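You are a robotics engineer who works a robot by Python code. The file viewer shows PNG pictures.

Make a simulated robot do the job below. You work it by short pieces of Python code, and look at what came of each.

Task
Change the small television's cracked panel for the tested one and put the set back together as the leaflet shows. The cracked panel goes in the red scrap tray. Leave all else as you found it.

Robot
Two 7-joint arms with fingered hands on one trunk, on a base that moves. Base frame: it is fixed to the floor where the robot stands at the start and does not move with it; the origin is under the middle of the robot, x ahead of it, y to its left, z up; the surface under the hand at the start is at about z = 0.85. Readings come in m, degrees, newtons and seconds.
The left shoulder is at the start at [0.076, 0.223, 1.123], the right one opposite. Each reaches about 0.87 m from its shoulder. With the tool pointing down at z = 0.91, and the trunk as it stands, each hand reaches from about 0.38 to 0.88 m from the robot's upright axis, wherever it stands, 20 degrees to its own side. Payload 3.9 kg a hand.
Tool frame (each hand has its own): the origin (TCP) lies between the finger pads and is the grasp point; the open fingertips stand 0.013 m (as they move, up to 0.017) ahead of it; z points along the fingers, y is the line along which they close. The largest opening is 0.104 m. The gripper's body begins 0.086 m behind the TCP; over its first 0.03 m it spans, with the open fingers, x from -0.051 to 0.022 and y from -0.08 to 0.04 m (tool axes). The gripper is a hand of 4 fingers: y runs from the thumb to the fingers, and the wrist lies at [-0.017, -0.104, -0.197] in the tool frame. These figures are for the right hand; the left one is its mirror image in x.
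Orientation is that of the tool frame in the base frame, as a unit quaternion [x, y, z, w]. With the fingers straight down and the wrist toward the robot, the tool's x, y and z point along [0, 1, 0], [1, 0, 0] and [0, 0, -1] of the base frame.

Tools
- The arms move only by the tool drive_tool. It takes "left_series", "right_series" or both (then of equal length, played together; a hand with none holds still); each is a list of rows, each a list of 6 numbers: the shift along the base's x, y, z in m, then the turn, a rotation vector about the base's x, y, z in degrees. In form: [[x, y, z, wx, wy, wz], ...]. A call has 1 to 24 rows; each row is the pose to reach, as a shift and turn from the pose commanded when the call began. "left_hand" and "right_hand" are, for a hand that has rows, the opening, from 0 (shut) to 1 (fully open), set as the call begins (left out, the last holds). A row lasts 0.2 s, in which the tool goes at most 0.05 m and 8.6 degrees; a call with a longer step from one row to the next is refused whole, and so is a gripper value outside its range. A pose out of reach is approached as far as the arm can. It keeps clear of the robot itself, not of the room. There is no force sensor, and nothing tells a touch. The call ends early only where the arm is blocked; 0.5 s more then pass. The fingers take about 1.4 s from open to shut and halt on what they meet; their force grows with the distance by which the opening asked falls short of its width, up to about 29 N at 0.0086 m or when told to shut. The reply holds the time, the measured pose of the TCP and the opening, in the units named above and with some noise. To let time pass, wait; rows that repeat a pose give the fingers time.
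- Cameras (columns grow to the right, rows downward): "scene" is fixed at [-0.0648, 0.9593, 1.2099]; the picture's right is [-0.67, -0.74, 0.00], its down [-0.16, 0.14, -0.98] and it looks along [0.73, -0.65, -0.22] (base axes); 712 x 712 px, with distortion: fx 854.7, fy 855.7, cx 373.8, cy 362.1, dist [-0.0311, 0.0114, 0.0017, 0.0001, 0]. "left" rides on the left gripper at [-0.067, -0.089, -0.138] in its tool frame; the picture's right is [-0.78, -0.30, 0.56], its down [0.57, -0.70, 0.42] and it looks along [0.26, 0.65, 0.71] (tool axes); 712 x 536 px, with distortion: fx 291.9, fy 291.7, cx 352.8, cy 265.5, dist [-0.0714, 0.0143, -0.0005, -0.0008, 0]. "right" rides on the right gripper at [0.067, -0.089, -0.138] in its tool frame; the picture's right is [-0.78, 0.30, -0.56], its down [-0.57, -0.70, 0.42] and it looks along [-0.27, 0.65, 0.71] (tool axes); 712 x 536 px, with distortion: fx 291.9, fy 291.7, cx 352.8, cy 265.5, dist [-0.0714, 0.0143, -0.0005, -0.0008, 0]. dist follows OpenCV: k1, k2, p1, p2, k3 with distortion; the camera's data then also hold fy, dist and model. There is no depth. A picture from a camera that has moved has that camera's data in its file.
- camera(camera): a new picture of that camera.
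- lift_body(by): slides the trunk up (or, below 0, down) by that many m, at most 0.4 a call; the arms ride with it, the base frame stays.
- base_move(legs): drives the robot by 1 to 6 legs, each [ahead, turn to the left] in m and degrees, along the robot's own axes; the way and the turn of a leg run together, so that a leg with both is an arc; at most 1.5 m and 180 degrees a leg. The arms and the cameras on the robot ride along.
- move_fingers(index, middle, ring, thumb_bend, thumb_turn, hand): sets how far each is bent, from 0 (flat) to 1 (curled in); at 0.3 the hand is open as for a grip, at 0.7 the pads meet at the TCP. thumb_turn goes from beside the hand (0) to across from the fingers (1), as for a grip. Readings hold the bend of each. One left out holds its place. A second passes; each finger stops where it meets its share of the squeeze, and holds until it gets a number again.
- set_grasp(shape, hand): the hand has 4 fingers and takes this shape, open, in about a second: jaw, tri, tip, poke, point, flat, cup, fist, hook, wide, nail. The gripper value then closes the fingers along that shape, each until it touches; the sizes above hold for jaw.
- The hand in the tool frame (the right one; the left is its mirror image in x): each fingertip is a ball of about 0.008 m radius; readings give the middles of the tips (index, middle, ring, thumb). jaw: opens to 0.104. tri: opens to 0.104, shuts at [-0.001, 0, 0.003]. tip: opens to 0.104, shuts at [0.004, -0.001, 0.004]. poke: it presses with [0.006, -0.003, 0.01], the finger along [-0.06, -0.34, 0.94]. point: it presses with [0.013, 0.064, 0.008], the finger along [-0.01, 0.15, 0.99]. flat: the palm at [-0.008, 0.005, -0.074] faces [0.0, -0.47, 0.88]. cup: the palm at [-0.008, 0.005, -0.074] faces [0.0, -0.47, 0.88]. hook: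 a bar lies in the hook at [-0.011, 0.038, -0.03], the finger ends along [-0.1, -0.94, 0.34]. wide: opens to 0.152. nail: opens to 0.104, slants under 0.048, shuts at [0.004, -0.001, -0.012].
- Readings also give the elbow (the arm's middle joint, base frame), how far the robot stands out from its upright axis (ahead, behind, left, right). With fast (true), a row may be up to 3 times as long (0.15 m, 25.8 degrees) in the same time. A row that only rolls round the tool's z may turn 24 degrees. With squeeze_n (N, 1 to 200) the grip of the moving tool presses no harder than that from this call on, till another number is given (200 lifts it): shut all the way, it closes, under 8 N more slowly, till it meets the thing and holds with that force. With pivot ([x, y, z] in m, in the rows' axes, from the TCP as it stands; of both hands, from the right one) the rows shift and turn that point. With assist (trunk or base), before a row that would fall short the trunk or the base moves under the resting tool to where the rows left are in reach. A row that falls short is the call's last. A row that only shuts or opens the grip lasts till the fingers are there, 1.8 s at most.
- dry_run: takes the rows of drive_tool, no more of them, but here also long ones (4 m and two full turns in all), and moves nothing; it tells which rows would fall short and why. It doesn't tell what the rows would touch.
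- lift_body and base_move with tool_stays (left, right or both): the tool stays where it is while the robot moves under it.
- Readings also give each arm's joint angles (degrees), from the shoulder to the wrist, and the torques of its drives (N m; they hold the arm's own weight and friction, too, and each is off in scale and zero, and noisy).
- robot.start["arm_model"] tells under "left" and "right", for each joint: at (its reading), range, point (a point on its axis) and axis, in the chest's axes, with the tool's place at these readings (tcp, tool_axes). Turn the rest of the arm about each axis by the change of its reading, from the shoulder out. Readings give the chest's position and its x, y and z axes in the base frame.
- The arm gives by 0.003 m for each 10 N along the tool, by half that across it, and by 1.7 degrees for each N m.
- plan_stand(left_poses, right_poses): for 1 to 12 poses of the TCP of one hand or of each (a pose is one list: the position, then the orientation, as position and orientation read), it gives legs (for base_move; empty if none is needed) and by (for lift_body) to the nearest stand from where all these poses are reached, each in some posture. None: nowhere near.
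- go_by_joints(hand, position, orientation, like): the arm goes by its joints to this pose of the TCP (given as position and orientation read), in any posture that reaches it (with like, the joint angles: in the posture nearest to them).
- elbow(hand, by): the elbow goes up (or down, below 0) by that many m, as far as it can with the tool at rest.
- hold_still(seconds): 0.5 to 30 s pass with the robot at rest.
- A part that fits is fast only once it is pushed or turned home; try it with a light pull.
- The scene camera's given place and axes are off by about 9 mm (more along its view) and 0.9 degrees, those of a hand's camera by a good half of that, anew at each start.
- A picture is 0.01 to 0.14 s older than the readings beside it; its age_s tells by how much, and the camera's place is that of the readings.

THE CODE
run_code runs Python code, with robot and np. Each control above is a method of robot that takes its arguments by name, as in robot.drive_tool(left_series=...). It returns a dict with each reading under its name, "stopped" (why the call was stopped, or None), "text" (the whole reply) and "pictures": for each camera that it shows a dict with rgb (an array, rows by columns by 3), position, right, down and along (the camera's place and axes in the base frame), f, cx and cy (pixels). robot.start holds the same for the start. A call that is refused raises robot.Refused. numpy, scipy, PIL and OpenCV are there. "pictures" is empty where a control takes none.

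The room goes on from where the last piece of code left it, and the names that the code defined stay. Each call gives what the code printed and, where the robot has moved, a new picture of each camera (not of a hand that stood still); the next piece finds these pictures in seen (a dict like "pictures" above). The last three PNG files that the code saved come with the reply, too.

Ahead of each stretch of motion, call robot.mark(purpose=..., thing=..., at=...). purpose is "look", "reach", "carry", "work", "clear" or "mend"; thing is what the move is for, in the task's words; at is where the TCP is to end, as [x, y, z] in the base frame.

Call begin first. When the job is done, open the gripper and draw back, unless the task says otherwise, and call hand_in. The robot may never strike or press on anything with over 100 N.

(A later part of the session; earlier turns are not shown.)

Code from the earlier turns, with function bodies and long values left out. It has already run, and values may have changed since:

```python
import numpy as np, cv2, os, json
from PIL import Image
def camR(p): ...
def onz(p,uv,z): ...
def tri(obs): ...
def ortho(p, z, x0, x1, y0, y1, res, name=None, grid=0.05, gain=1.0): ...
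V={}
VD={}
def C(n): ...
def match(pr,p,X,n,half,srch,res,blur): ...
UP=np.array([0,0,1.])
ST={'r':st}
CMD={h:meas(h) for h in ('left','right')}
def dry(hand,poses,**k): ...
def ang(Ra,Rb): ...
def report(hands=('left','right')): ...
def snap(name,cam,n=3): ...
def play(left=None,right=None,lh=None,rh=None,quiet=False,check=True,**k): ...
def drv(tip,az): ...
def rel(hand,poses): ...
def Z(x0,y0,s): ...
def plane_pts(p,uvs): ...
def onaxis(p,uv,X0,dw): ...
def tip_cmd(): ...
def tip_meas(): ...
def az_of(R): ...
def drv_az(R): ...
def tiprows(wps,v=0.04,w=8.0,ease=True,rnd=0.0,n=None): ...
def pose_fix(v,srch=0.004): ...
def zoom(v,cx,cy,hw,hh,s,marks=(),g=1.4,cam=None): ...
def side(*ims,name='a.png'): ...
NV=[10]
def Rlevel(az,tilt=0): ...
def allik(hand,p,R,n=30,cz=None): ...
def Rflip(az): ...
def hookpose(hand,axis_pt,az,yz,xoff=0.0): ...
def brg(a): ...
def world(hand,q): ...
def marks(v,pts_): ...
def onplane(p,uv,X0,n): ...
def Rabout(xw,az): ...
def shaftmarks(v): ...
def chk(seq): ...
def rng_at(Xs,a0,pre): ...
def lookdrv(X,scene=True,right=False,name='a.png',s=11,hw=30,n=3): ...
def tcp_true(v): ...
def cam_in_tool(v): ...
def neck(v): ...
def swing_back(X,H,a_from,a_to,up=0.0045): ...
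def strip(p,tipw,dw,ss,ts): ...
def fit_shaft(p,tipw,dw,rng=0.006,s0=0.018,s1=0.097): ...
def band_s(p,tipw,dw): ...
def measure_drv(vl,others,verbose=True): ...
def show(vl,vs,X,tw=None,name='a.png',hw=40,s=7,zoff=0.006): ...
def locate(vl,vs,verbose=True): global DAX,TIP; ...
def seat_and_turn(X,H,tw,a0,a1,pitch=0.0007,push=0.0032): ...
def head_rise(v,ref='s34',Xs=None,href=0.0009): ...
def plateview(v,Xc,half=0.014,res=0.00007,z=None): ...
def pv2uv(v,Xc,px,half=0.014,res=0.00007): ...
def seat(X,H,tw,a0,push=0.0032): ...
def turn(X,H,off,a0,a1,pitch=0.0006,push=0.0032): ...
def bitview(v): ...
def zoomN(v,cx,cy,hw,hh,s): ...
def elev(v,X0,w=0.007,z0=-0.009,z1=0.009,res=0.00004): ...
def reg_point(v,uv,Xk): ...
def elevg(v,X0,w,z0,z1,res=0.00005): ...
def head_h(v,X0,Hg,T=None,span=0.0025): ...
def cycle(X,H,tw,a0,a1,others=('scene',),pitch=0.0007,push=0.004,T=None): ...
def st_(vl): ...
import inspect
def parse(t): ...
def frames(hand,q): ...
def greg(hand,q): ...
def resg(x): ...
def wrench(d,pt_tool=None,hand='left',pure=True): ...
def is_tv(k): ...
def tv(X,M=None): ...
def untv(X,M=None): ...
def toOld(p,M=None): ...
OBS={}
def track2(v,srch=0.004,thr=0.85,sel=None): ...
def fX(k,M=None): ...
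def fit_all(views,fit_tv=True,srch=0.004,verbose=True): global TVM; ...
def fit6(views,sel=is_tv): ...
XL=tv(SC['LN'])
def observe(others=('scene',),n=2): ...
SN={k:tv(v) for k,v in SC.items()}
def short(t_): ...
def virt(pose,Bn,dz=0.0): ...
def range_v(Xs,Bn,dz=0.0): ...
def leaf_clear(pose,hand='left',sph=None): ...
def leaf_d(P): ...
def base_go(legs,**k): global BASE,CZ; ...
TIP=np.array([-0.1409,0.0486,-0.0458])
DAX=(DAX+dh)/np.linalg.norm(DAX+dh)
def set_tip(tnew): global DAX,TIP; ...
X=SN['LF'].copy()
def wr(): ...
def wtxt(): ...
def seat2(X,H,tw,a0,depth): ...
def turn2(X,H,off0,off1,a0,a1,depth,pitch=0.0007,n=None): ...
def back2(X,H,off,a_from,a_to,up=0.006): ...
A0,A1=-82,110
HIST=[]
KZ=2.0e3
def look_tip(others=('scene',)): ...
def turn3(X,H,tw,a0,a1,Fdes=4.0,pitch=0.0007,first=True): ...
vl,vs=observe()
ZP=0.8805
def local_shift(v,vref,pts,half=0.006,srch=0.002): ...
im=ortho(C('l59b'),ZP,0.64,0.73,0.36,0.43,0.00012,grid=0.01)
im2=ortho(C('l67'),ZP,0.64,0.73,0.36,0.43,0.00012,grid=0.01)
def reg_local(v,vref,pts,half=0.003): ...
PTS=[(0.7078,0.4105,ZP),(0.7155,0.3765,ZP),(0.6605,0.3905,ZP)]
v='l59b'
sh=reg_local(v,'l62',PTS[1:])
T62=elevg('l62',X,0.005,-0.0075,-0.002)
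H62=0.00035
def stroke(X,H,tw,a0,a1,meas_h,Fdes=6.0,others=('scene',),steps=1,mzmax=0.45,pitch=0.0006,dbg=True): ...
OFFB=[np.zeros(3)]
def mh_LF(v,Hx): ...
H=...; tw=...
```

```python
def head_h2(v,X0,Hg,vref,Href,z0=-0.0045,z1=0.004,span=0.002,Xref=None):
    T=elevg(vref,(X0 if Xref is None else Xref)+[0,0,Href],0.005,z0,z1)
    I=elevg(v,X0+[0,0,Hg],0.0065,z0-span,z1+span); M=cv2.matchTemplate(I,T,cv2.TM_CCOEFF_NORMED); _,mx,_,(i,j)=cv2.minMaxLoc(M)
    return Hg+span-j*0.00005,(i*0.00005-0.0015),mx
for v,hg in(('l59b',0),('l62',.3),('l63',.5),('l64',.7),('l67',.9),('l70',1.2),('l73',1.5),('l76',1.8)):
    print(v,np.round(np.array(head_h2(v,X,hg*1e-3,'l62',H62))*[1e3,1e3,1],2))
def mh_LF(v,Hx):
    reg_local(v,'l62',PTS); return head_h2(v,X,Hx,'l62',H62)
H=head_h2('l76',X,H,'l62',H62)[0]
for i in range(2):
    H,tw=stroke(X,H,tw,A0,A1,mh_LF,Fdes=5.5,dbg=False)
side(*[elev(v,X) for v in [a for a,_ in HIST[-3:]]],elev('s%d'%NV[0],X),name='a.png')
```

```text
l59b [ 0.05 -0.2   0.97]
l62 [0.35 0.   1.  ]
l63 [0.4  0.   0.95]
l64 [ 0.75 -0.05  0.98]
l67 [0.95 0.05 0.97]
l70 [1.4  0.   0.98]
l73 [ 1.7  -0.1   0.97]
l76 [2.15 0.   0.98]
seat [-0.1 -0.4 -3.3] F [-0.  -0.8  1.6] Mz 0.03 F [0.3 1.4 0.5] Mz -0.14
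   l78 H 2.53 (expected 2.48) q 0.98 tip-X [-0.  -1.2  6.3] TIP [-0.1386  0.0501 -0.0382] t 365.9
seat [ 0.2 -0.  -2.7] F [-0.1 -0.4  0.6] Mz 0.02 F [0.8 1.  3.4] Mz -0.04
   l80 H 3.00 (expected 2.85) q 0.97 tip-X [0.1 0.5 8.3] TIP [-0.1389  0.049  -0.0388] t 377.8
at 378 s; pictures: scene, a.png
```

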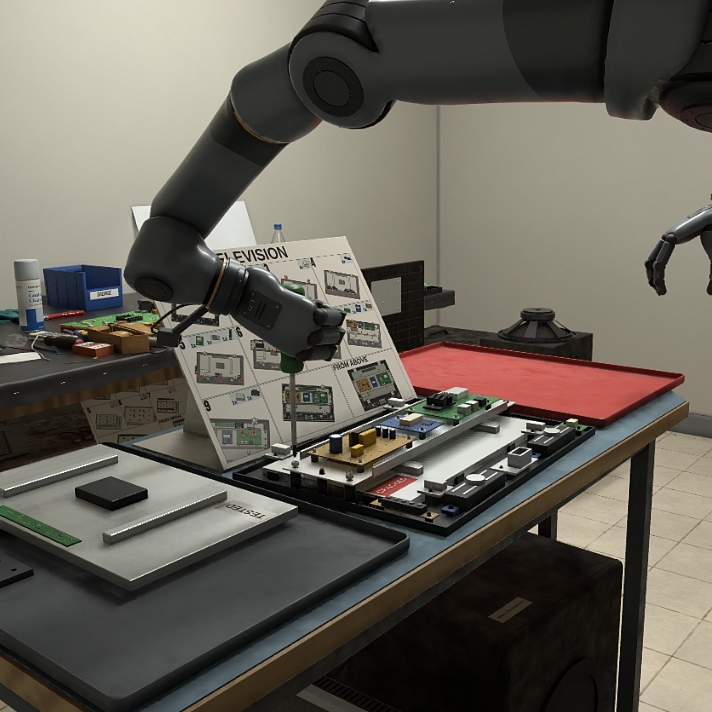

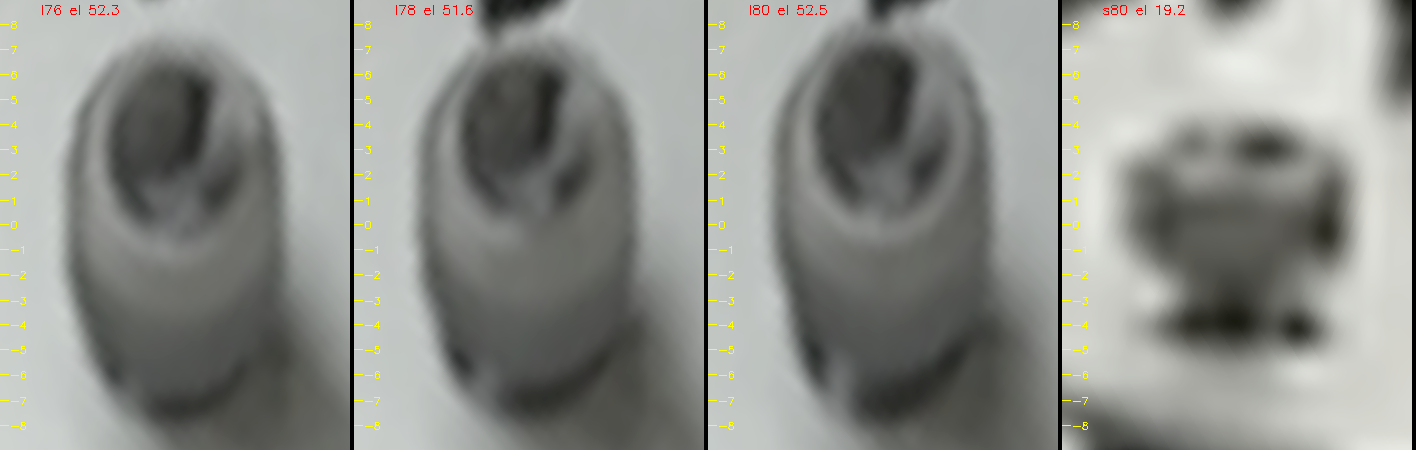

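```python
ZSEAT=-0.003; PITCH=0.0008
def turn4(X,H,tw,a0,a1,Fdes=3.0,steps=1,mzmax=0.3,verbose=True):
    Fw,_=wr(); t0=tip_cmd(); e=(tw-X)*[1,1,0]; inn=np.linalg.norm(e)<0.0011
    zfree=tw[2]-max(Fw[2],0)/KZ; oz=t0[2]-zfree; zdes=X[2]+H+ZSEAT-Fdes/KZ+oz
    o0=(t0-X)*[1,1,0]+(Fw*[1,1,0]/1200 if inn else -e*1.1); pre=[]
    if not inn:
        pre=[drv(np.r_[(X+o0)[:2],tw[2]+oz-0.0002],a0),drv(np.r_[(X+o0)[:2],(tw[2]+oz+zdes)/2],a0)]
    edges=np.linspace(a0,a1,steps+1); log=[]
    for i in range(steps):
        b0,b1=edges[i],edges[i+1]; N=int(np.ceil(abs(b1-b0)/8.4)); w=np.ones(N)
        if N>=4 and abs(b1-b0)/(N-0.6)<8.55: w[0]=0.7; w[-1]=0.7
        out=pre if i==0 else []
        for t_ in np.cumsum(w)/w.sum():
            a=b0+(b1-b0)*t_; k=min(1,abs(a-a0)/90)
            out.append(drv(np.r_[(X+o0*(1-k))[:2],zdes+PITCH*(a-a0)/360],a))
        play(out,quiet=True,check=False); Fw,Mz=wr(); log.append('%d: F %s Mz %.2f'%(b1,np.round(Fw,1),Mz))
        if abs(Mz)>mzmax: break
        if i<steps-1: zdes+=np.clip((Fw[2]-Fdes)/KZ*0.6,-0.001,0.0015)
    if verbose: print(' | '.join(log))
    return H+PITCH*(b1-a0)/360,b1,abs(Mz)>mzmax
def seat_look(X,H,tw,a0,others=('scene',)):
    seat2(X,H,tw,a0,0.0032); vl,vs,t1=look_tip(others); print('seat %s %s'%(np.round((t1-X-[0,0,H])*1e3,1),wtxt()))
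    if np.linalg.norm((t1-X)[:2])>0.0032: raise RuntimeError('missed the head')
    return t1
def back_look(X,Hx,a1,a0,meas_h,others=('scene',)):
    back2(X,Hx,OFFB[0],a1,a0,up=0.005)
    vl,vs=observe(others); tw=locate(vl,vs,False); OFFB[0]=(tip_cmd()-tw)*[1,1,0]*0.7; h,lat,q=meas_h(vl,Hx)
    print('  ',vl,'H %.2f (expected %.2f) q %.2f'%(h*1e3,Hx*1e3,q),'tip-X',np.round((tw-X)*1e3,1),'TIP',np.round(TIP,4),'t',ST['r']['time_s'])
    HIST.append((vl,h)); return (h if q>0.85 else Hx),tw
t1=seat_look(X,H,tw,A0); Hx,b1,jam=turn4(X,H,t1,A0,A1,3.0,steps=2)
if not jam:
    H,tw=back_look(X,Hx,b1,A0,mh_LF)
    t1=seat_look(X,H,tw,A0); Hx,b1,jam=turn4(X,H,t1,A0,A1-20,2.5,steps=4)
print(jam,b1,Hx); vl,vs,t2=look_tip(); print(np.round((t2-X)*1e3,1))
side(elev(vl,X,z1=0.012),elev('s80',X,z1=0.012),elev(vs[0],X,z1=0.012),elev('s57',XL,z1=0.012),name='a.png')
```

```text
seat [-0.  -0.3 -2.9] F [ 0.  -0.6  1.1] Mz 0.05
14: F [1.4 0.6 5.4] Mz 0.03 | 110: F [0.1 1.8 3.8] Mz -0.03
   l82 H 2.98 (expected 3.43) q 0.78 tip-X [1.8 3.3 7.4] TIP [-0.1395  0.0477 -0.0416] t 390.4
seat [-2.8 -2.4 -0.3] F [-0.1 -0.7  4.5] Mz -0.07
Traceback (most recent call last):
  File "code126", line 33, in <module>
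    t1=seat_look(X,H,tw,A0); Hx,b1,jam=turn4(X,H,t1,A0,A1-20,2.5,steps=4)
  File "code126", line 23, in seat_look
    if np.linalg.norm((t1-X)[:2])>0.0032: raise RuntimeError('missed the head')
                                          ^^^^^^^^^^^^^^^^^^^^^^^^^^^^^^^^^^^^^
RuntimeError: missed the head
at 392 s; pictures: scene, left
```

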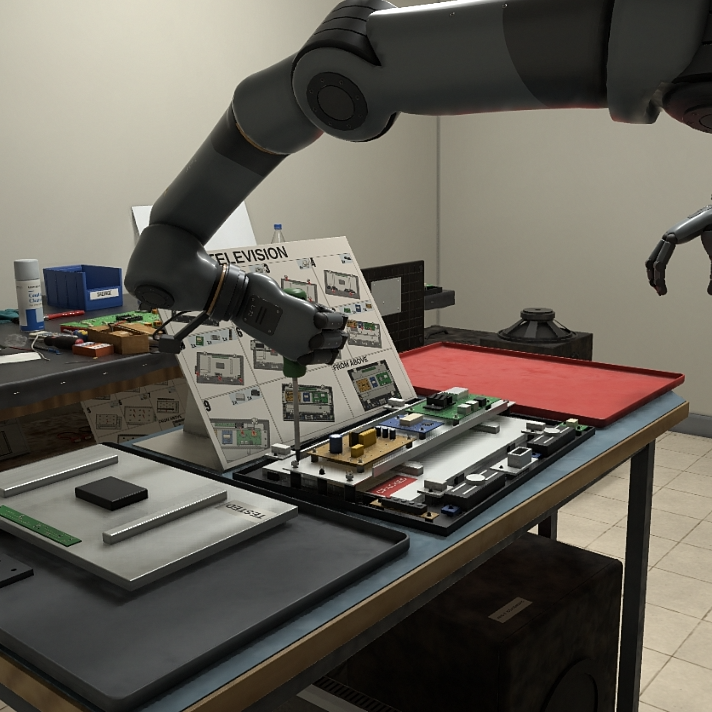

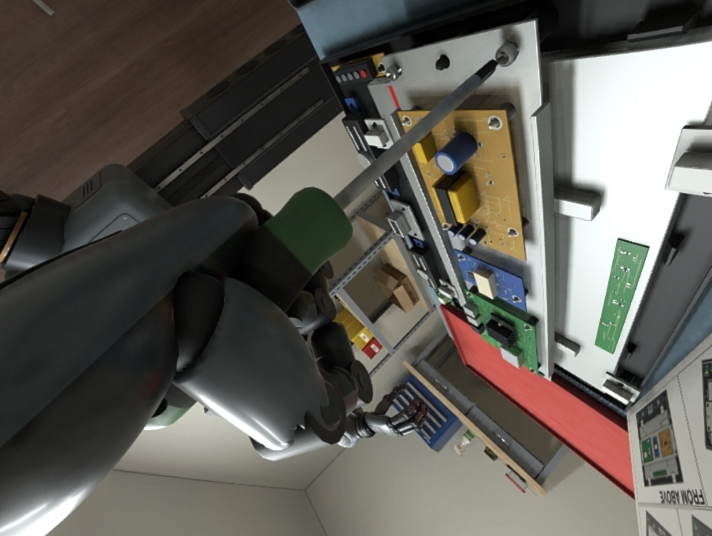

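```python
ta=measure_drv('l82',['s82']); tb=measure_drv('l83',['s83'])
Image.fromarray(np.vstack([show('l82',['s82'],X+[0,0,0.003],ta[0],name=None,hw=36),show('l83',['s83'],X+[0,0,0.003],tb[0],name=None,hw=36)])).save('a.png')
print(VD['l82'],VD['l83']); report(['left']); print(tip_cmd()-X, tip_meas()-X)
```

```text
l82 q [3.8 2.8] R [0.003, 0.00285] band 0.1263 tip in hand [-0.1395  0.0478 -0.0416] dir [-0.912  0.355  0.207]
l83 q [3.6 2.7] R [0.003, 0.0027] band 0.1258 tip in hand [-0.1387  0.0506 -0.0406] dir [-0.905  0.37   0.209]
[-0.00080259 -0.00132687  0.00036851  0.00155949 -0.00103849 -0.00155419] [-0.00085179 -0.00164718  0.00108972  0.00270354 -0.00056829  0.00082437]
left p [0.7009 0.3271 1.024 ] err mm [ 0.7 -1.1  2.1] deg [ 0.25  0.02 -0.25] w 0.0126 q [88.8, 38.1, -126.4, 41.2, -164.7, -99.9, 134.1] tq [17.93, 5.04, 2.21, -4.06, -0.11, -0.09, 0.16]
t 391.6 stopped None chest [0.116, 0.1727, 1.2815]
[-0.00022896 -0.0001484   0.00172877] [ 0.00068172 -0.00069232  0.00410039]
at 392 s; pictures: a.png
```

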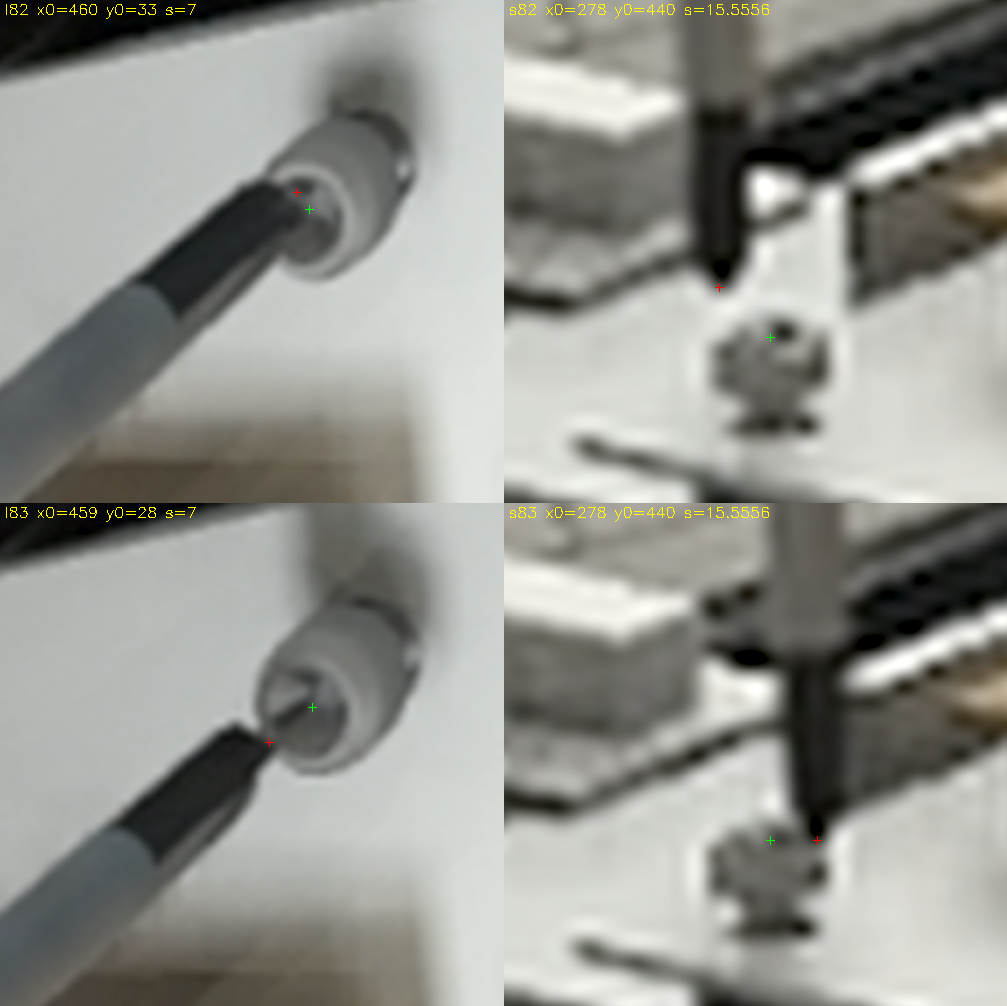

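```python
reg_local('l83','l62',PTS); print(head_h2('l83',X,0.0034,'l62',H62),head_h2('l83',X,0.0034,'l80',0.003,z0=-0.0065,z1=-0.001))
side(elev('l80',X,z1=0.011),elev('l83',X,z1=0.011),elev('s80',X,z1=0.011),elev('s82',X,z1=0.011),elev('s57',XL,z1=0.011),name='a.png')
```

```text
(0.0027, -0.00025, 0.9640535712242126) (0.0028, -0.00019999999999999987, 0.9674302935600281)
at 392 s; pictures: a.png
```

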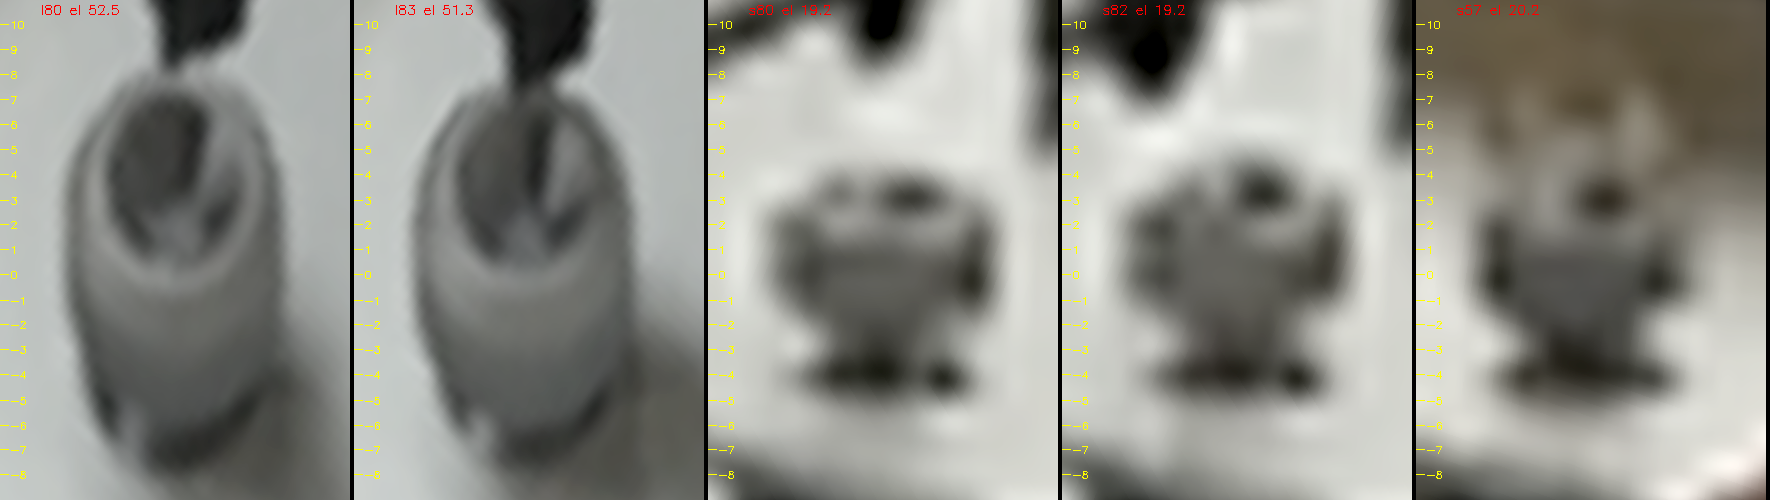

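```python
B0=ST['r']['robot x, y, heading']
for h in(-40,-45,-50): print(h,{k:range_v(SN[k],[B0[0],B0[1],h],0) for k in('RN','RF')})
robot.mark(purpose='reach',thing='near-right chassis screw',at=[float(a) for a in drv(SN['RN'],-85)[0]])
t0=tip_cmd()
play(tiprows([(t0+[0,0,0.012],-80,0.008),(t0+[-0.005,0.01,0.065],-38)],w=8.3,v=0.02))
base_go([[0,-46]]); print(tip_cmd(),drv_az(CMD['left'][1]))
```

```text
-40 {'RN': (-144, 140, 284), 'RF': (-114, 126, 240)}
-45 {'RN': (-143, 149, 292), 'RF': (-119, 135, 254)}
-50 {'RN': (-142, 158, 300), 'RF': (-124, 144, 268)}
left p [0.7453 0.3603 1.0887] err mm [1.1 1.1 1.8] deg [-0.19 -0.05 -0.21] w 0.0126 q [108.8, 63.8, -136.2, 81.7, -146.2, -55.6, 141.4] tq [16.17, 2.0, 6.36, -4.38, 0.63, -0.57, 0.07]
t 393.9 stopped None chest [0.1168, 0.174, 1.2806]
base [  0.1158   0.1751 -42.9   ] stopped None t 396.6
left moved [-5.160e+01 -4.965e+02 -4.000e-01] 45.13
right moved [-493.2 -198.5    0.9] 44.95
[ 0.69206946 -0.06662561  0.95056962] -83.12568705708884
at 397 s; pictures: scene, right, left
```

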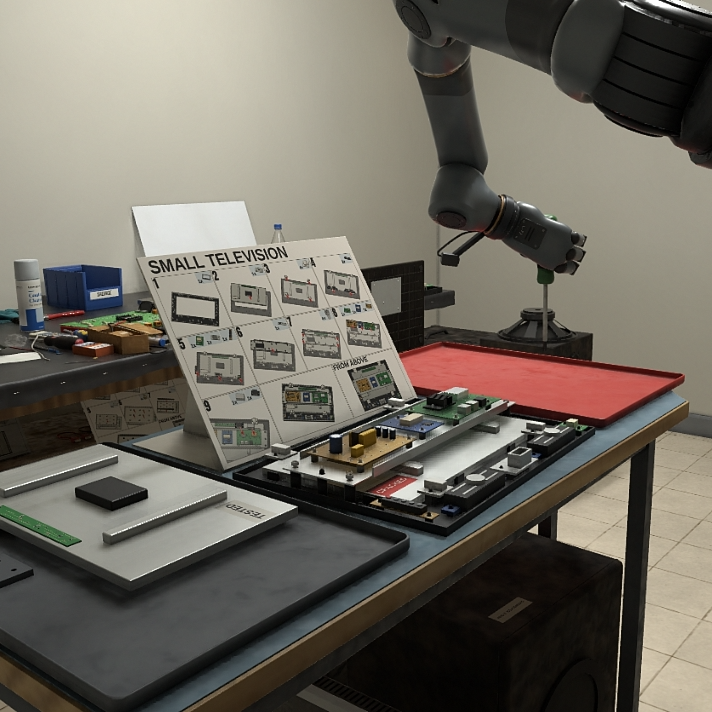

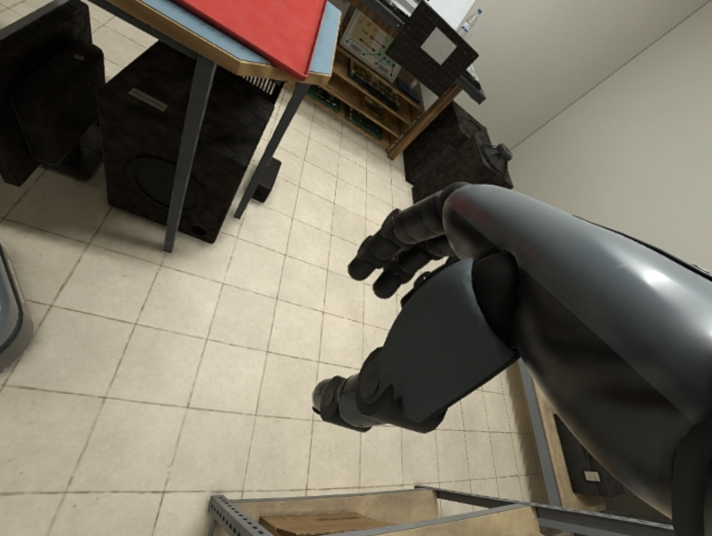

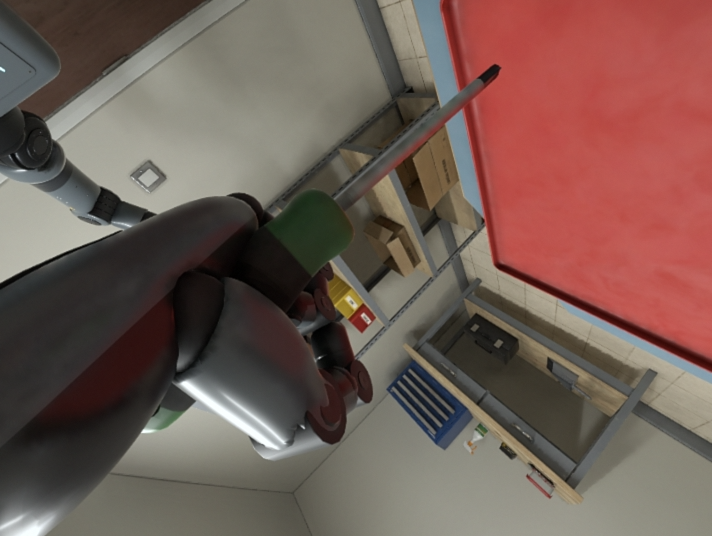

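```python
X=SN['RN'].copy(); X[2]=0.8845
A0,A1=-137,144
pre=tiprows([(X+[0,-0.004,0.025],-120),(X+[0,0,0.008],A0)],w=8.3,v=0.02)
print(dry('left',[pre[len(pre)//2],pre[-1]]+[drv(X,a) for a in np.linspace(A0,A1,22)])[:200])
play(pre)
vl,vs=observe(('scene',),4); tw,dw,th,dh,Q,sb=measure_drv(vl,vs); print(np.round((tw-X)*1e3,1),len(OBS[vl]))
show(vl,vs,X,tw,name='a.png')
```

```text
every row is in reach
left fingertips at the last pose, as now bent (base frame): [[0.694, 0.011, 1.027], [0.696, 0.016, 1.046], [0.701, 0.018, 1.066], [0.67, 0.022, 1.026]]
left p [ 0.6501 -0.0417  1.0302] err mm [-1.5 -0.6  2. ] deg [-0.28  0.17  0.09] w 0.0127 q [92.0, 41.9, -138.3, 45.9, -164.9, -109.0, 120.9] tq [18.65, 4.76, 2.71, -5.24, 0.01, -0.86, 0.07]
t 399.3 stopped None chest [0.1163, 0.1735, 1.2809]
few features l84 0
l84 q [3.7 3. ] R [0.00315, 0.003] band 0.1259 tip in hand [-0.139   0.0489 -0.0393] dir [-0.902  0.369  0.224]
[-3.7 -2.   8.6] 0
at 399 s; pictures: scene, left, a.png
```

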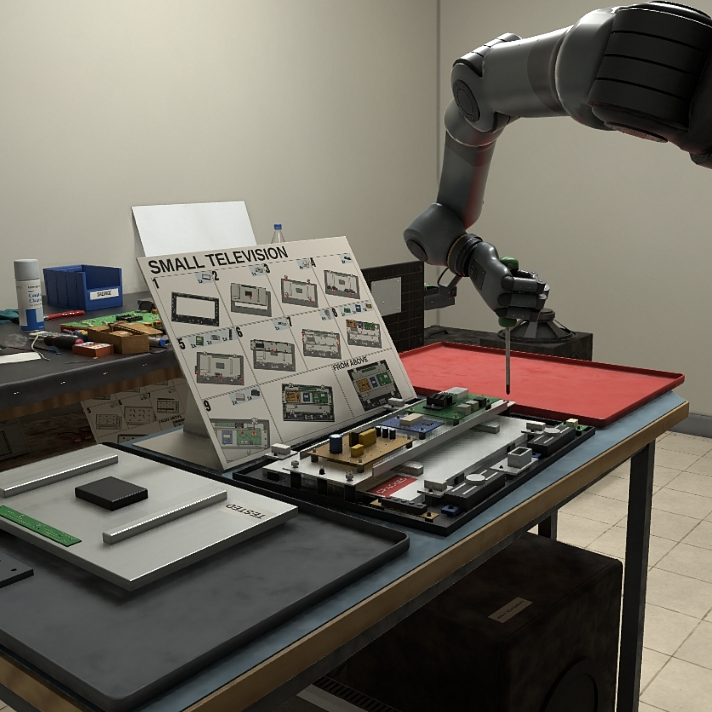

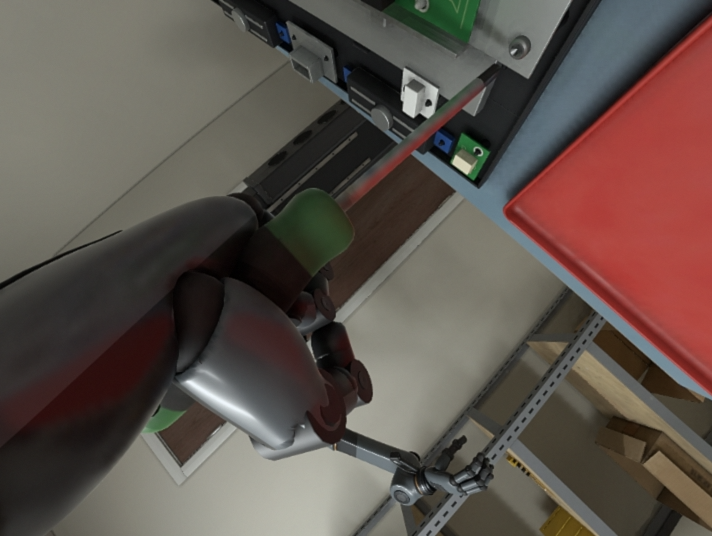

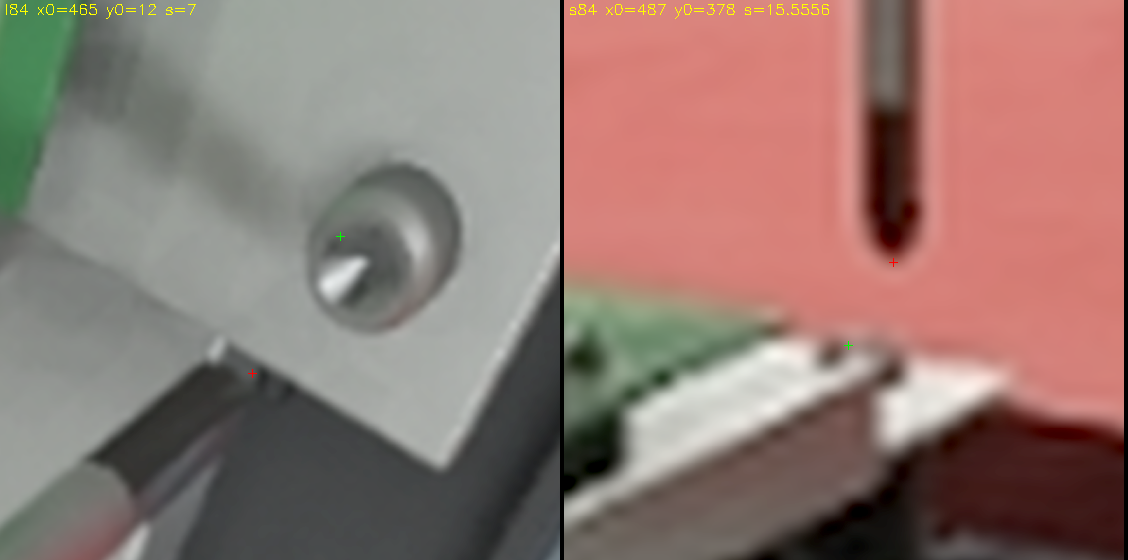

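```python
side(plateview(vl,X+[0,0,0.0005],half=0.008,res=0.00003),zoom(vs[0],506,400,10,9,30),name='a.png')
a=Z(465,12,7); b=Z(487,378,15.5556)
Xl=onz(C(vl),a(355,262),0.885); print(Xl-X)
print(tri([(C(vl),a(355,262)),(C(vs[0]),b(860-564,345))]))
ortho(C(vl),ZP,0.68,0.74,-0.03,0.04,0.0001,grid=0.01,name='b.png');
```

```text
[-0.00017511 -0.00183666  0.0005    ]
(array([ 7.08610090e-01, -8.13156183e-04,  8.84411598e-01]), [array([ 0.1, -0.6]), array([ 0.1, -0.1])])
at 399 s; pictures: a.png, b.png
```

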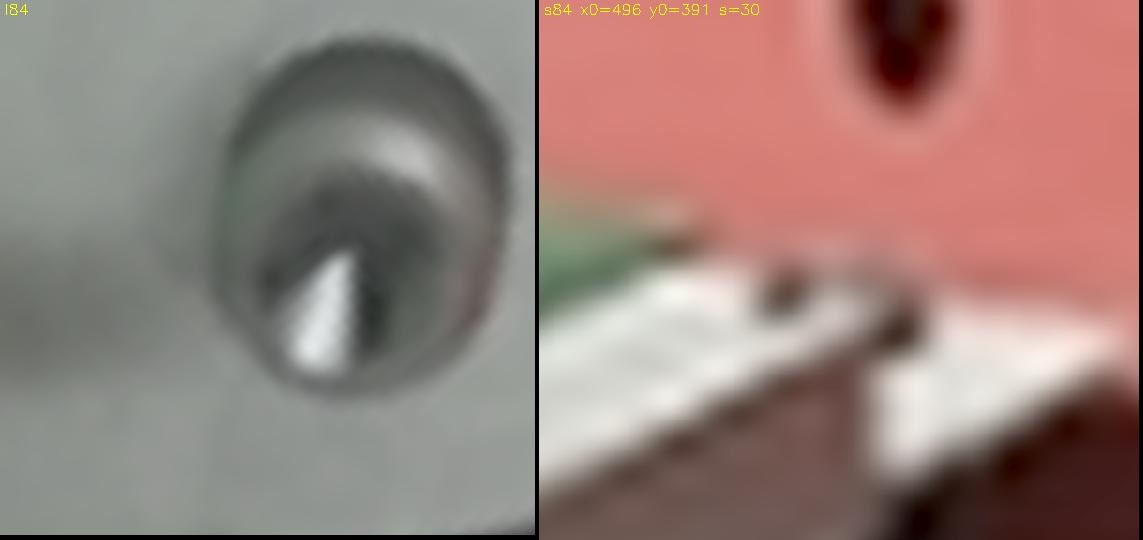

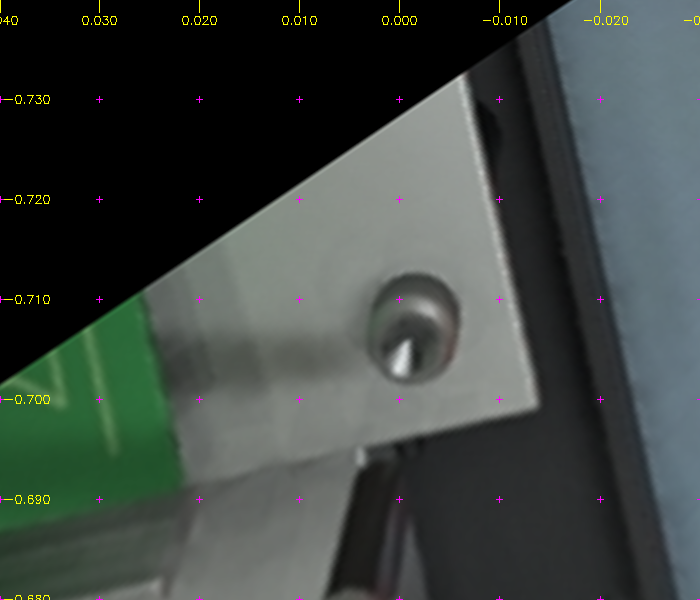

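```python
X=X+[0.0002,-0.0024,0]; SN['RN']=X.copy()
REG=dict(ref='l84',pts=[(0.6992,-0.0135,ZP)],feat=False)
def observe(others=('scene',),n=2):
    NV[0]+=1; k=NV[0]; vl='l%d'%k; snap(vl,'left',n); vs=[]
    for c in others:
        v=c[0]+str(k); snap(v,c,n); vs.append(v)
    if REG.get('feat',True):
        fit_all([vl],fit_tv=False,verbose=False)
    else: VD[vl]=np.zeros(6)
    if REG.get('ref') and ang(V[vl]['tcp'][1],V[REG['ref']]['tcp'][1])<25:
        sh=local_shift(vl,REG['ref'],REG['pts'],half=0.003,srch=0.005)
        if len(sh): d=np.median(sh[:,:2],0)*1e-3; VD[vl]=VD[vl]+np.r_[camR(C(vl))@np.r_[-d,0],0,0,0]
        else: print('no local registration',vl)
    return vl,vs
def seat_look(X,H,tw,a0,others=('scene',)):
    seat2(X,H,tw,a0,0.0032)
    for i in range(3):
        vl,vs,t1=look_tip(others); e=(t1-X)*[1,1,0]; print('seat %s %s'%(np.round((t1-X-[0,0,H])*1e3,1),wtxt()))
        if np.linalg.norm(e)<0.0022: return t1
        if i==2 or np.linalg.norm(e)>0.009: raise RuntimeError('missed the head')
        t0=tip_cmd(); Fw,_=wr(); oz=t0[2]-(t1[2]-max(Fw[2],0)/KZ); zt=X[2]+H+oz; P=t0-e*0.9
        play([drv(np.r_[t0[:2],zt+0.0015],a0),drv(np.r_[P[:2],zt+0.0015],a0),drv(np.r_[P[:2],zt-0.0008],a0),drv(np.r_[P[:2],zt-0.003],a0)],quiet=True,check=False)
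def mk_h(vref,Href): return lambda v,Hx: head_h2(v,X,Hx,vref,Href)
set_tip(th); OFFB[0]=(tip_cmd()-tw)*[0.7,0.7,0]
robot.mark(purpose='work',thing='near-right chassis screw',at=[float(a) for a in drv(X,A1)[0]])
def back2(X,H,off,a_from,a_to,up=0.006):
    N=int(np.ceil((abs(a_to-a_from)-2)/8.35))+1; t0=tip_cmd(); top=X+off+[0,0,H+up]; out=[]
    for i in range(N):
        a=a_from+np.sign(a_to-a_from)*2+(a_to-a_from-np.sign(a_to-a_from)*2)*i/(N-1); k=min(1,i/(N*0.6))
        P=t0*(1-k)+top*k; P[2]=top[2]+(0.0015 if 0<i<N-2 else 0)-(0.001 if i==0 else 0); out.append(drv(P,a))
    play(out,quiet=True)
H=0
t1=seat_look(X,H,tw,A0); Hx,b1,jam=turn4(X,H,t1,A0,A1,4.5,steps=2,mzmax=0.6); print(jam)
if not jam:
    H,tw=back_look(X,Hx,b1,A0,mk_h('l84',0))
    side(elev('l84',X),elev(HIST[-1][0],X),name='a.png')
```

```text
seat [ 0.1 -0.3 -2.2] F [-0.8 -0.9  4. ] Mz 0.11
3: F [ 2.4 -1.4  3.1] Mz -0.06 | 144: F [-1.7  1.8  8.4] Mz 0.02
False
   l86 H 1.02 (expected 0.62) q 0.51 tip-X [1.9 0.9 5.5] TIP [-0.1399  0.0485 -0.0409] t 417.6
at 418 s; pictures: scene, left, a.png
```

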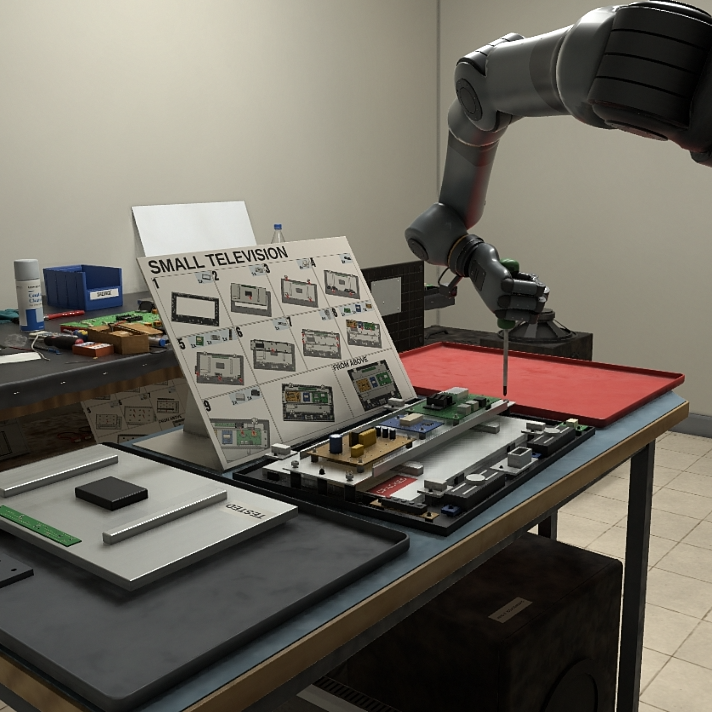

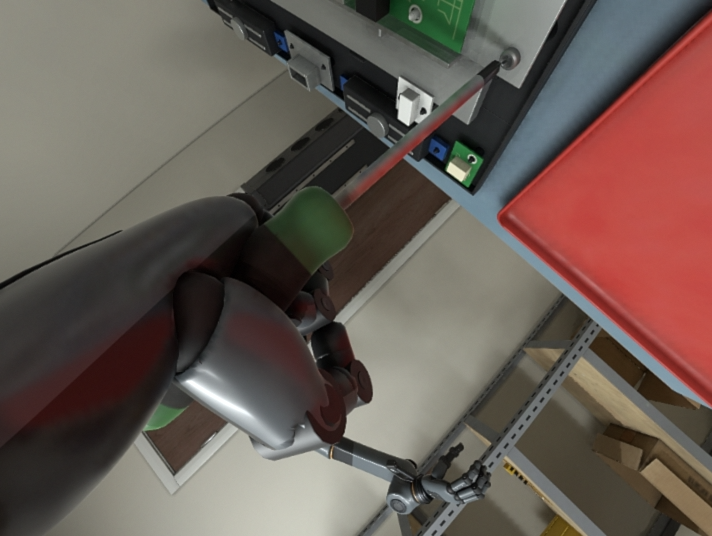

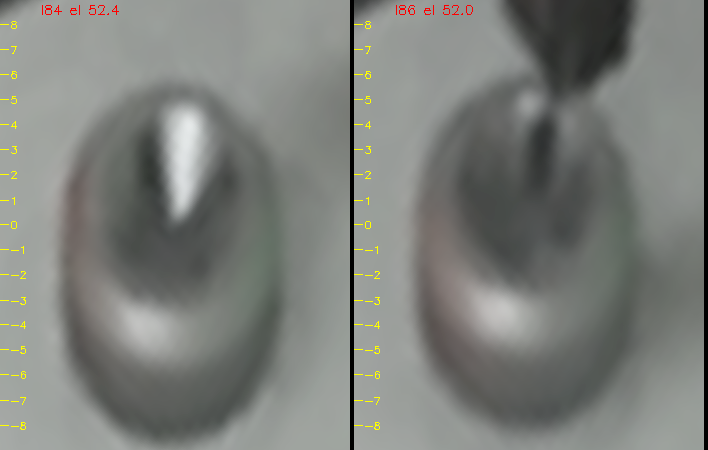

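```python
FF={}
def turn5(X,H,tw,a0,a1,Fdes=3.5,edges=None,mzmax=0.45,verbose=True,key=None,stop=None):
    """one stroke with the bit seated; load read at each edge and used to trim the path of the next stroke"""
    Fw,_=wr(); t0=tip_cmd(); e=(tw-X)*[1,1,0]; inn=np.linalg.norm(e)<0.0011
    zfree=tw[2]-max(Fw[2],0)/KZ; oz=t0[2]-zfree
    o0=(t0-X)*[1,1,0]+(Fw*[1,1,0]/1200 if inn else -e*1.1)+[0,0,oz]; pre=[]
    base=lambda a: X+[0,0,H+ZSEAT-Fdes/KZ+PITCH*(a-a0)/360]
    if not inn:
        P=base(a0)+o0; pre=[drv(np.r_[P[:2],tw[2]+oz-0.0002],a0),drv(np.r_[P[:2],(tw[2]+oz+P[2])/2],a0)]
    ff=FF.setdefault(key,{}); edges=list(edges or [])+[a1]
    def ffat(a):
        ks=sorted(ff); 
        if not ks: return np.array([0,0,oz])
        return np.array([np.interp(a,ks,[ff[k][i] for k in ks]) for i in range(3)])
    b0,oa,log,jam,dz=a0,o0,[],False,0.0; new={}
    for i,b1 in enumerate(edges):
        N=int(np.ceil(abs(b1-b0)/8.4)); w=np.ones(N)
        if N>=4 and abs(b1-b0)/(N-0.6)<8.55: w[0]=0.7; w[-1]=0.7
        out=pre if i==0 else []; kk=min(1,abs(b1-a0)/90); ob=o0*(1-kk)+ffat(b1)*kk+[0,0,dz]
        for t_ in np.cumsum(w)/w.sum(): a=b0+(b1-b0)*t_; out.append(drv(base(a)+oa*(1-t_)+ob*t_,a))
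        play(out,quiet=True,check=False); Fw,Mz=wr(); log.append('%d: F %s Mz %.2f'%(b1,np.round(Fw,1),Mz))
        b0,oa=b1,ob
        if abs(Mz)>mzmax: jam=True; break
        c=np.clip((Fw-[0,0,Fdes])/[1200,1200,KZ]*0.65,-0.002,0.002); new[b1]=ob+c; dz=dz*0.5+c[2]*0.5
    ff.update(new)
    if verbose: print(' | '.join(log))
    return H+PITCH*(b0-a0)/360,b0,jam
FF['RN']={3:np.array([0.0013,-0.0008,-0.0003]),144:np.array([-0.0009,0.001,0.0012])}
def mk_h(vref,Href,z0=-0.0062,z1=-0.0026): return lambda v,Hx: head_h2(v,X,Hx,vref,Href,z0=z0,z1=z1)
mh=mk_h('l84',0); H=mh('l86',0.0006)[0]; print(H)
for i in range(3):
    t1=seat_look(X,H,tw,A0); Hx,b1,jam=turn5(X,H,t1,A0,A1,4.0,edges=[3],key='RN')
    if jam: break
    H,tw=back_look(X,Hx,b1,A0,mh)
side(*[elev(v,X) for v in [a for a,_ in HIST[-4:]]],name='a.png')
```

```text
0.0004999999999999996
seat [ 0.1  0.2 -2.4] F [-0.6 -0.6  0.8] Mz -0.00
3: F [ 2.1 -1.5  2.6] Mz -0.06 | 144: F [-0.3  0.8  3.1] Mz 0.08
   l88 H 1.07 (expected 1.12) q 0.95 tip-X [ 0.3 -0.5  6.5] TIP [-0.1395  0.049  -0.0402] t 434.8
seat [ 0.4 -0.4 -3.5] F [-0.6 -0.5  2.6] Mz 0.07
3: F [ 1.8 -1.   4.6] Mz -0.11 | 144: F [ 0.9  0.9 -0.9] Mz 0.01
Traceback (most recent call last):
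  File "code133", line 34, in <module>
    H,tw=back_look(X,Hx,b1,A0,mh)
         ~~~~~~~~~^^^^^^^^^^^^^^^
  File "code126", line 27, in back_look
    vl,vs=observe(others); tw=locate(vl,vs,False); OFFB[0]=(tip_cmd()-tw)*[1,1,0]*0.7; h,lat,q=meas_h(vl,Hx)
                              ~~~~~~^^^^^^^^^^^^^
  File "code71", line 19, in locate
    if min(Q)<1.7 or np.linalg.norm(th-TIP)>0.008: raise RuntimeError('shaft fit doubtful %s %s %s'%(Q,th,TIP))
                                                   ^^^^^^^^^^^^^^^^^^^^^^^^^^^^^^^^^^^^^^^^^^^^^^^^^^^^^^^^^^^^
RuntimeError: shaft fit doubtful [np.float32(3.8556623), np.float32(2.6013455)] [-0.14305832  0.03903985 -0.04114083] [-0.13945415  0.04903938 -0.04017684]
at 452 s; pictures: scene, left
```

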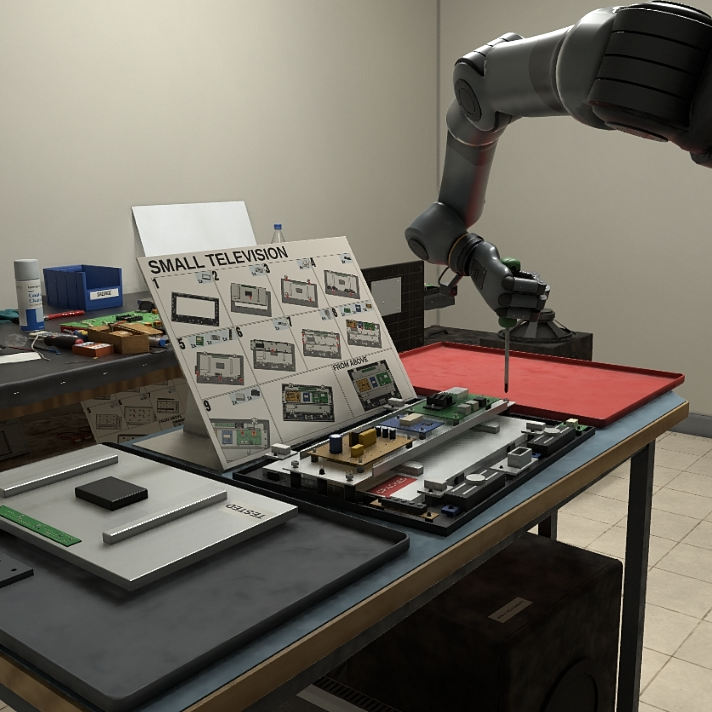

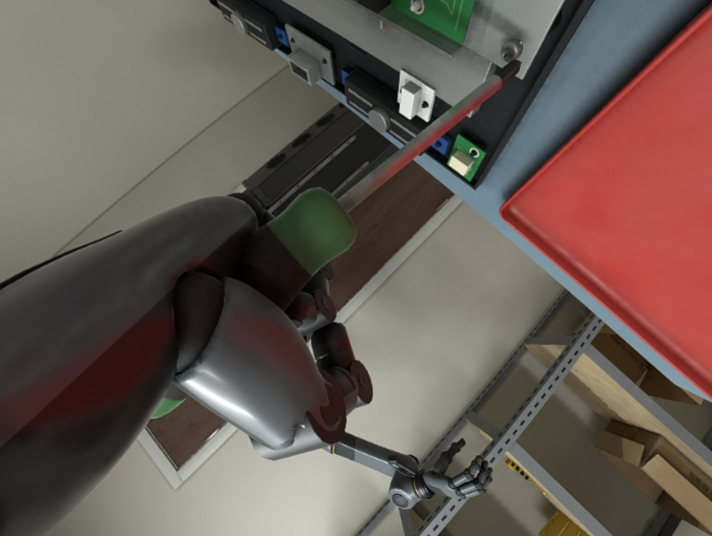

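```python
def locate(vl,vs,verbose=True):
    for i in range(3):
        tw,dw,th,dh,Q,sb=measure_drv(vl,vs,verbose); d=np.linalg.norm(th-TIP)
        if min(Q)<1.7 or d>0.016: raise RuntimeError('shaft fit doubtful %s %s %s'%(Q,th,TIP))
        set_tip(th)
        if d<0.004: break
    return tw
vl,vs='l%d'%NV[0],['s%d'%NV[0]]; tw=locate(vl,vs); print(np.round((tw-X)*1e3,1),mh(vl,Hx),Hx,DAX,FF['RN'],ST['r']['left_bend'],ST['r']['left_fingertips'])
side(show(vl,vs,X,tw,name=None),elev(vl,X),name='a.png')
```

```text
l90 q [3.9 2.6] R [0.00315, 0.003] band 0.1269 tip in hand [-0.1431  0.039  -0.0411] dir [-0.932  0.293  0.213]
l90 q [4.  2.5] R [0.00315, 0.003] band 0.1263 tip in hand [-0.143   0.0392 -0.0411] dir [-0.931  0.296  0.214]
[ 6.7 -8.   8.9] (0.0017988888888888883, 0.00014999999999999996, 0.9513468742370605) 0.0016988888888888882 [-0.92711315  0.31340098  0.20552623] {3: array([ 0.00339687, -0.00213105, -0.00055593]), 144: array([-0.00057228,  0.00190496, -0.00080423])} [0.98, 0.99, 1.0, 1.0, 1.0] [[-0.0085, -0.0064, -0.0536], [0.0112, -0.0077, -0.0542], [0.0303, -0.0083, -0.061], [-0.0054, -0.0119, -0.0262]]
at 452 s; pictures: a.png
```

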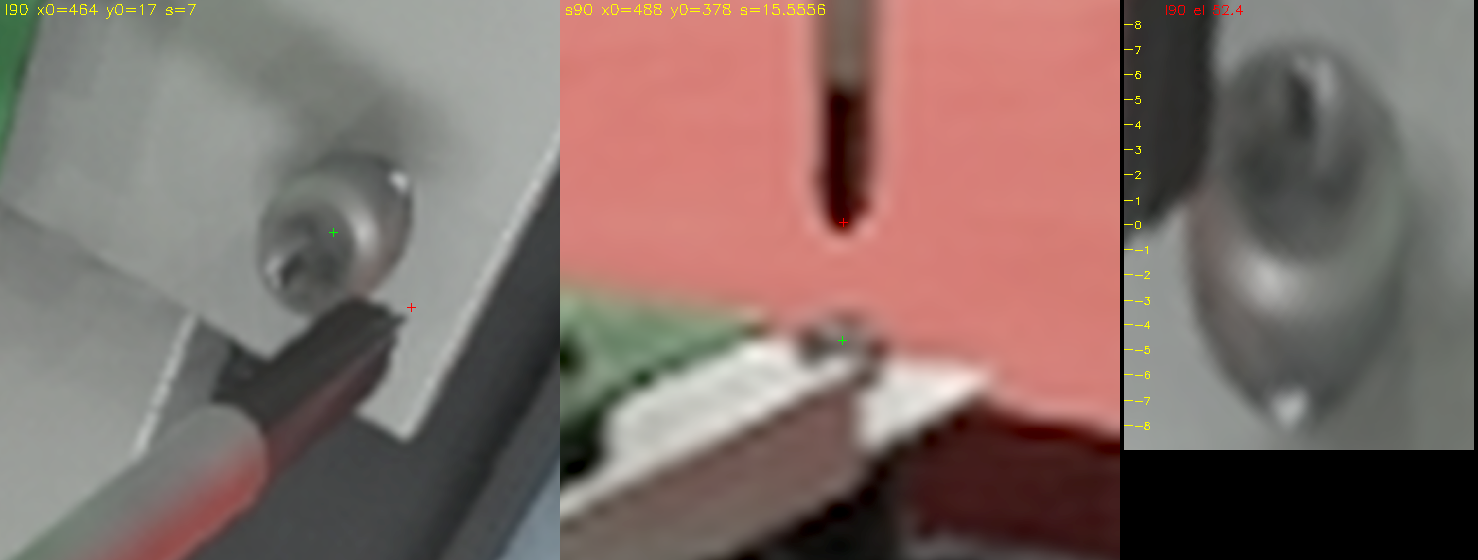

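```python
src=inspect.getsource(turn5).replace("/[1200,1200,KZ]*0.65","/[1e9,1e9,KZ]*0.6").replace("(Fw*[1,1,0]/1200 if inn else -e*1.1)","(0*e if inn else -e*1.0)"); exec(src)
FF['RN']={3:np.array([0,0,-0.0005]),144:np.array([0,0,0.0])}; OFFB[0]=np.zeros(3)
H=0.0018
for i in range(2):
    t1=seat_look(X,H,tw,A0); Hx,b1,jam=turn5(X,H,t1,A0,A1,3.5,edges=[3],key='RN')
    if jam: break
    H,tw=back_look(X,Hx,b1,A0,mh)
side(*[elev(v,X,z1=0.011) for v in [a for a,_ in HIST[-2:]]],name='a.png')
```

```text
seat [-0.3  3.   2. ] F [-0.9 -0.2  9.2] Mz 0.06
seat [ 0.4 -0.2 -3. ] F [-0.5 -0.   4.3] Mz 0.02
3: F [ 2.2 -0.9  6. ] Mz -0.09 | 144: F [-0.4  0.5  5.4] Mz -0.03
   l93 H 2.42 (expected 2.42) q 0.88 tip-X [ 2.5 -2.6  6.9] TIP [-0.1444  0.0371 -0.0419] t 470.4
seat [ 0.2 -0.2 -2.4] F [-0.8 -0.5  1.5] Mz 0.08
3: F [ 2.  -2.1 -0.2] Mz -0.12 | 144: F [0.2 1.8 1.6] Mz 0.13
Traceback (most recent call last):
  File "code135", line 7, in <module>
    H,tw=back_look(X,Hx,b1,A0,mh)
         ~~~~~~~~~^^^^^^^^^^^^^^^
  File "code126", line 27, in back_look
    vl,vs=observe(others); tw=locate(vl,vs,False); OFFB[0]=(tip_cmd()-tw)*[1,1,0]*0.7; h,lat,q=meas_h(vl,Hx)
                              ~~~~~~^^^^^^^^^^^^^
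  File "code134", line 4, in locate
    if min(Q)<1.7 or d>0.016: raise RuntimeError('shaft fit doubtful %s %s %s'%(Q,th,TIP))
                              ^^^^^^^^^^^^^^^^^^^^^^^^^^^^^^^^^^^^^^^^^^^^^^^^^^^^^^^^^^^^
RuntimeError: shaft fit doubtful [np.float32(3.4165604), np.float32(3.1475723)] [-0.14929551  0.02100849 -0.05193809] [-0.14437315  0.0370909  -0.04185932]
at 487 s; pictures: scene, left
```

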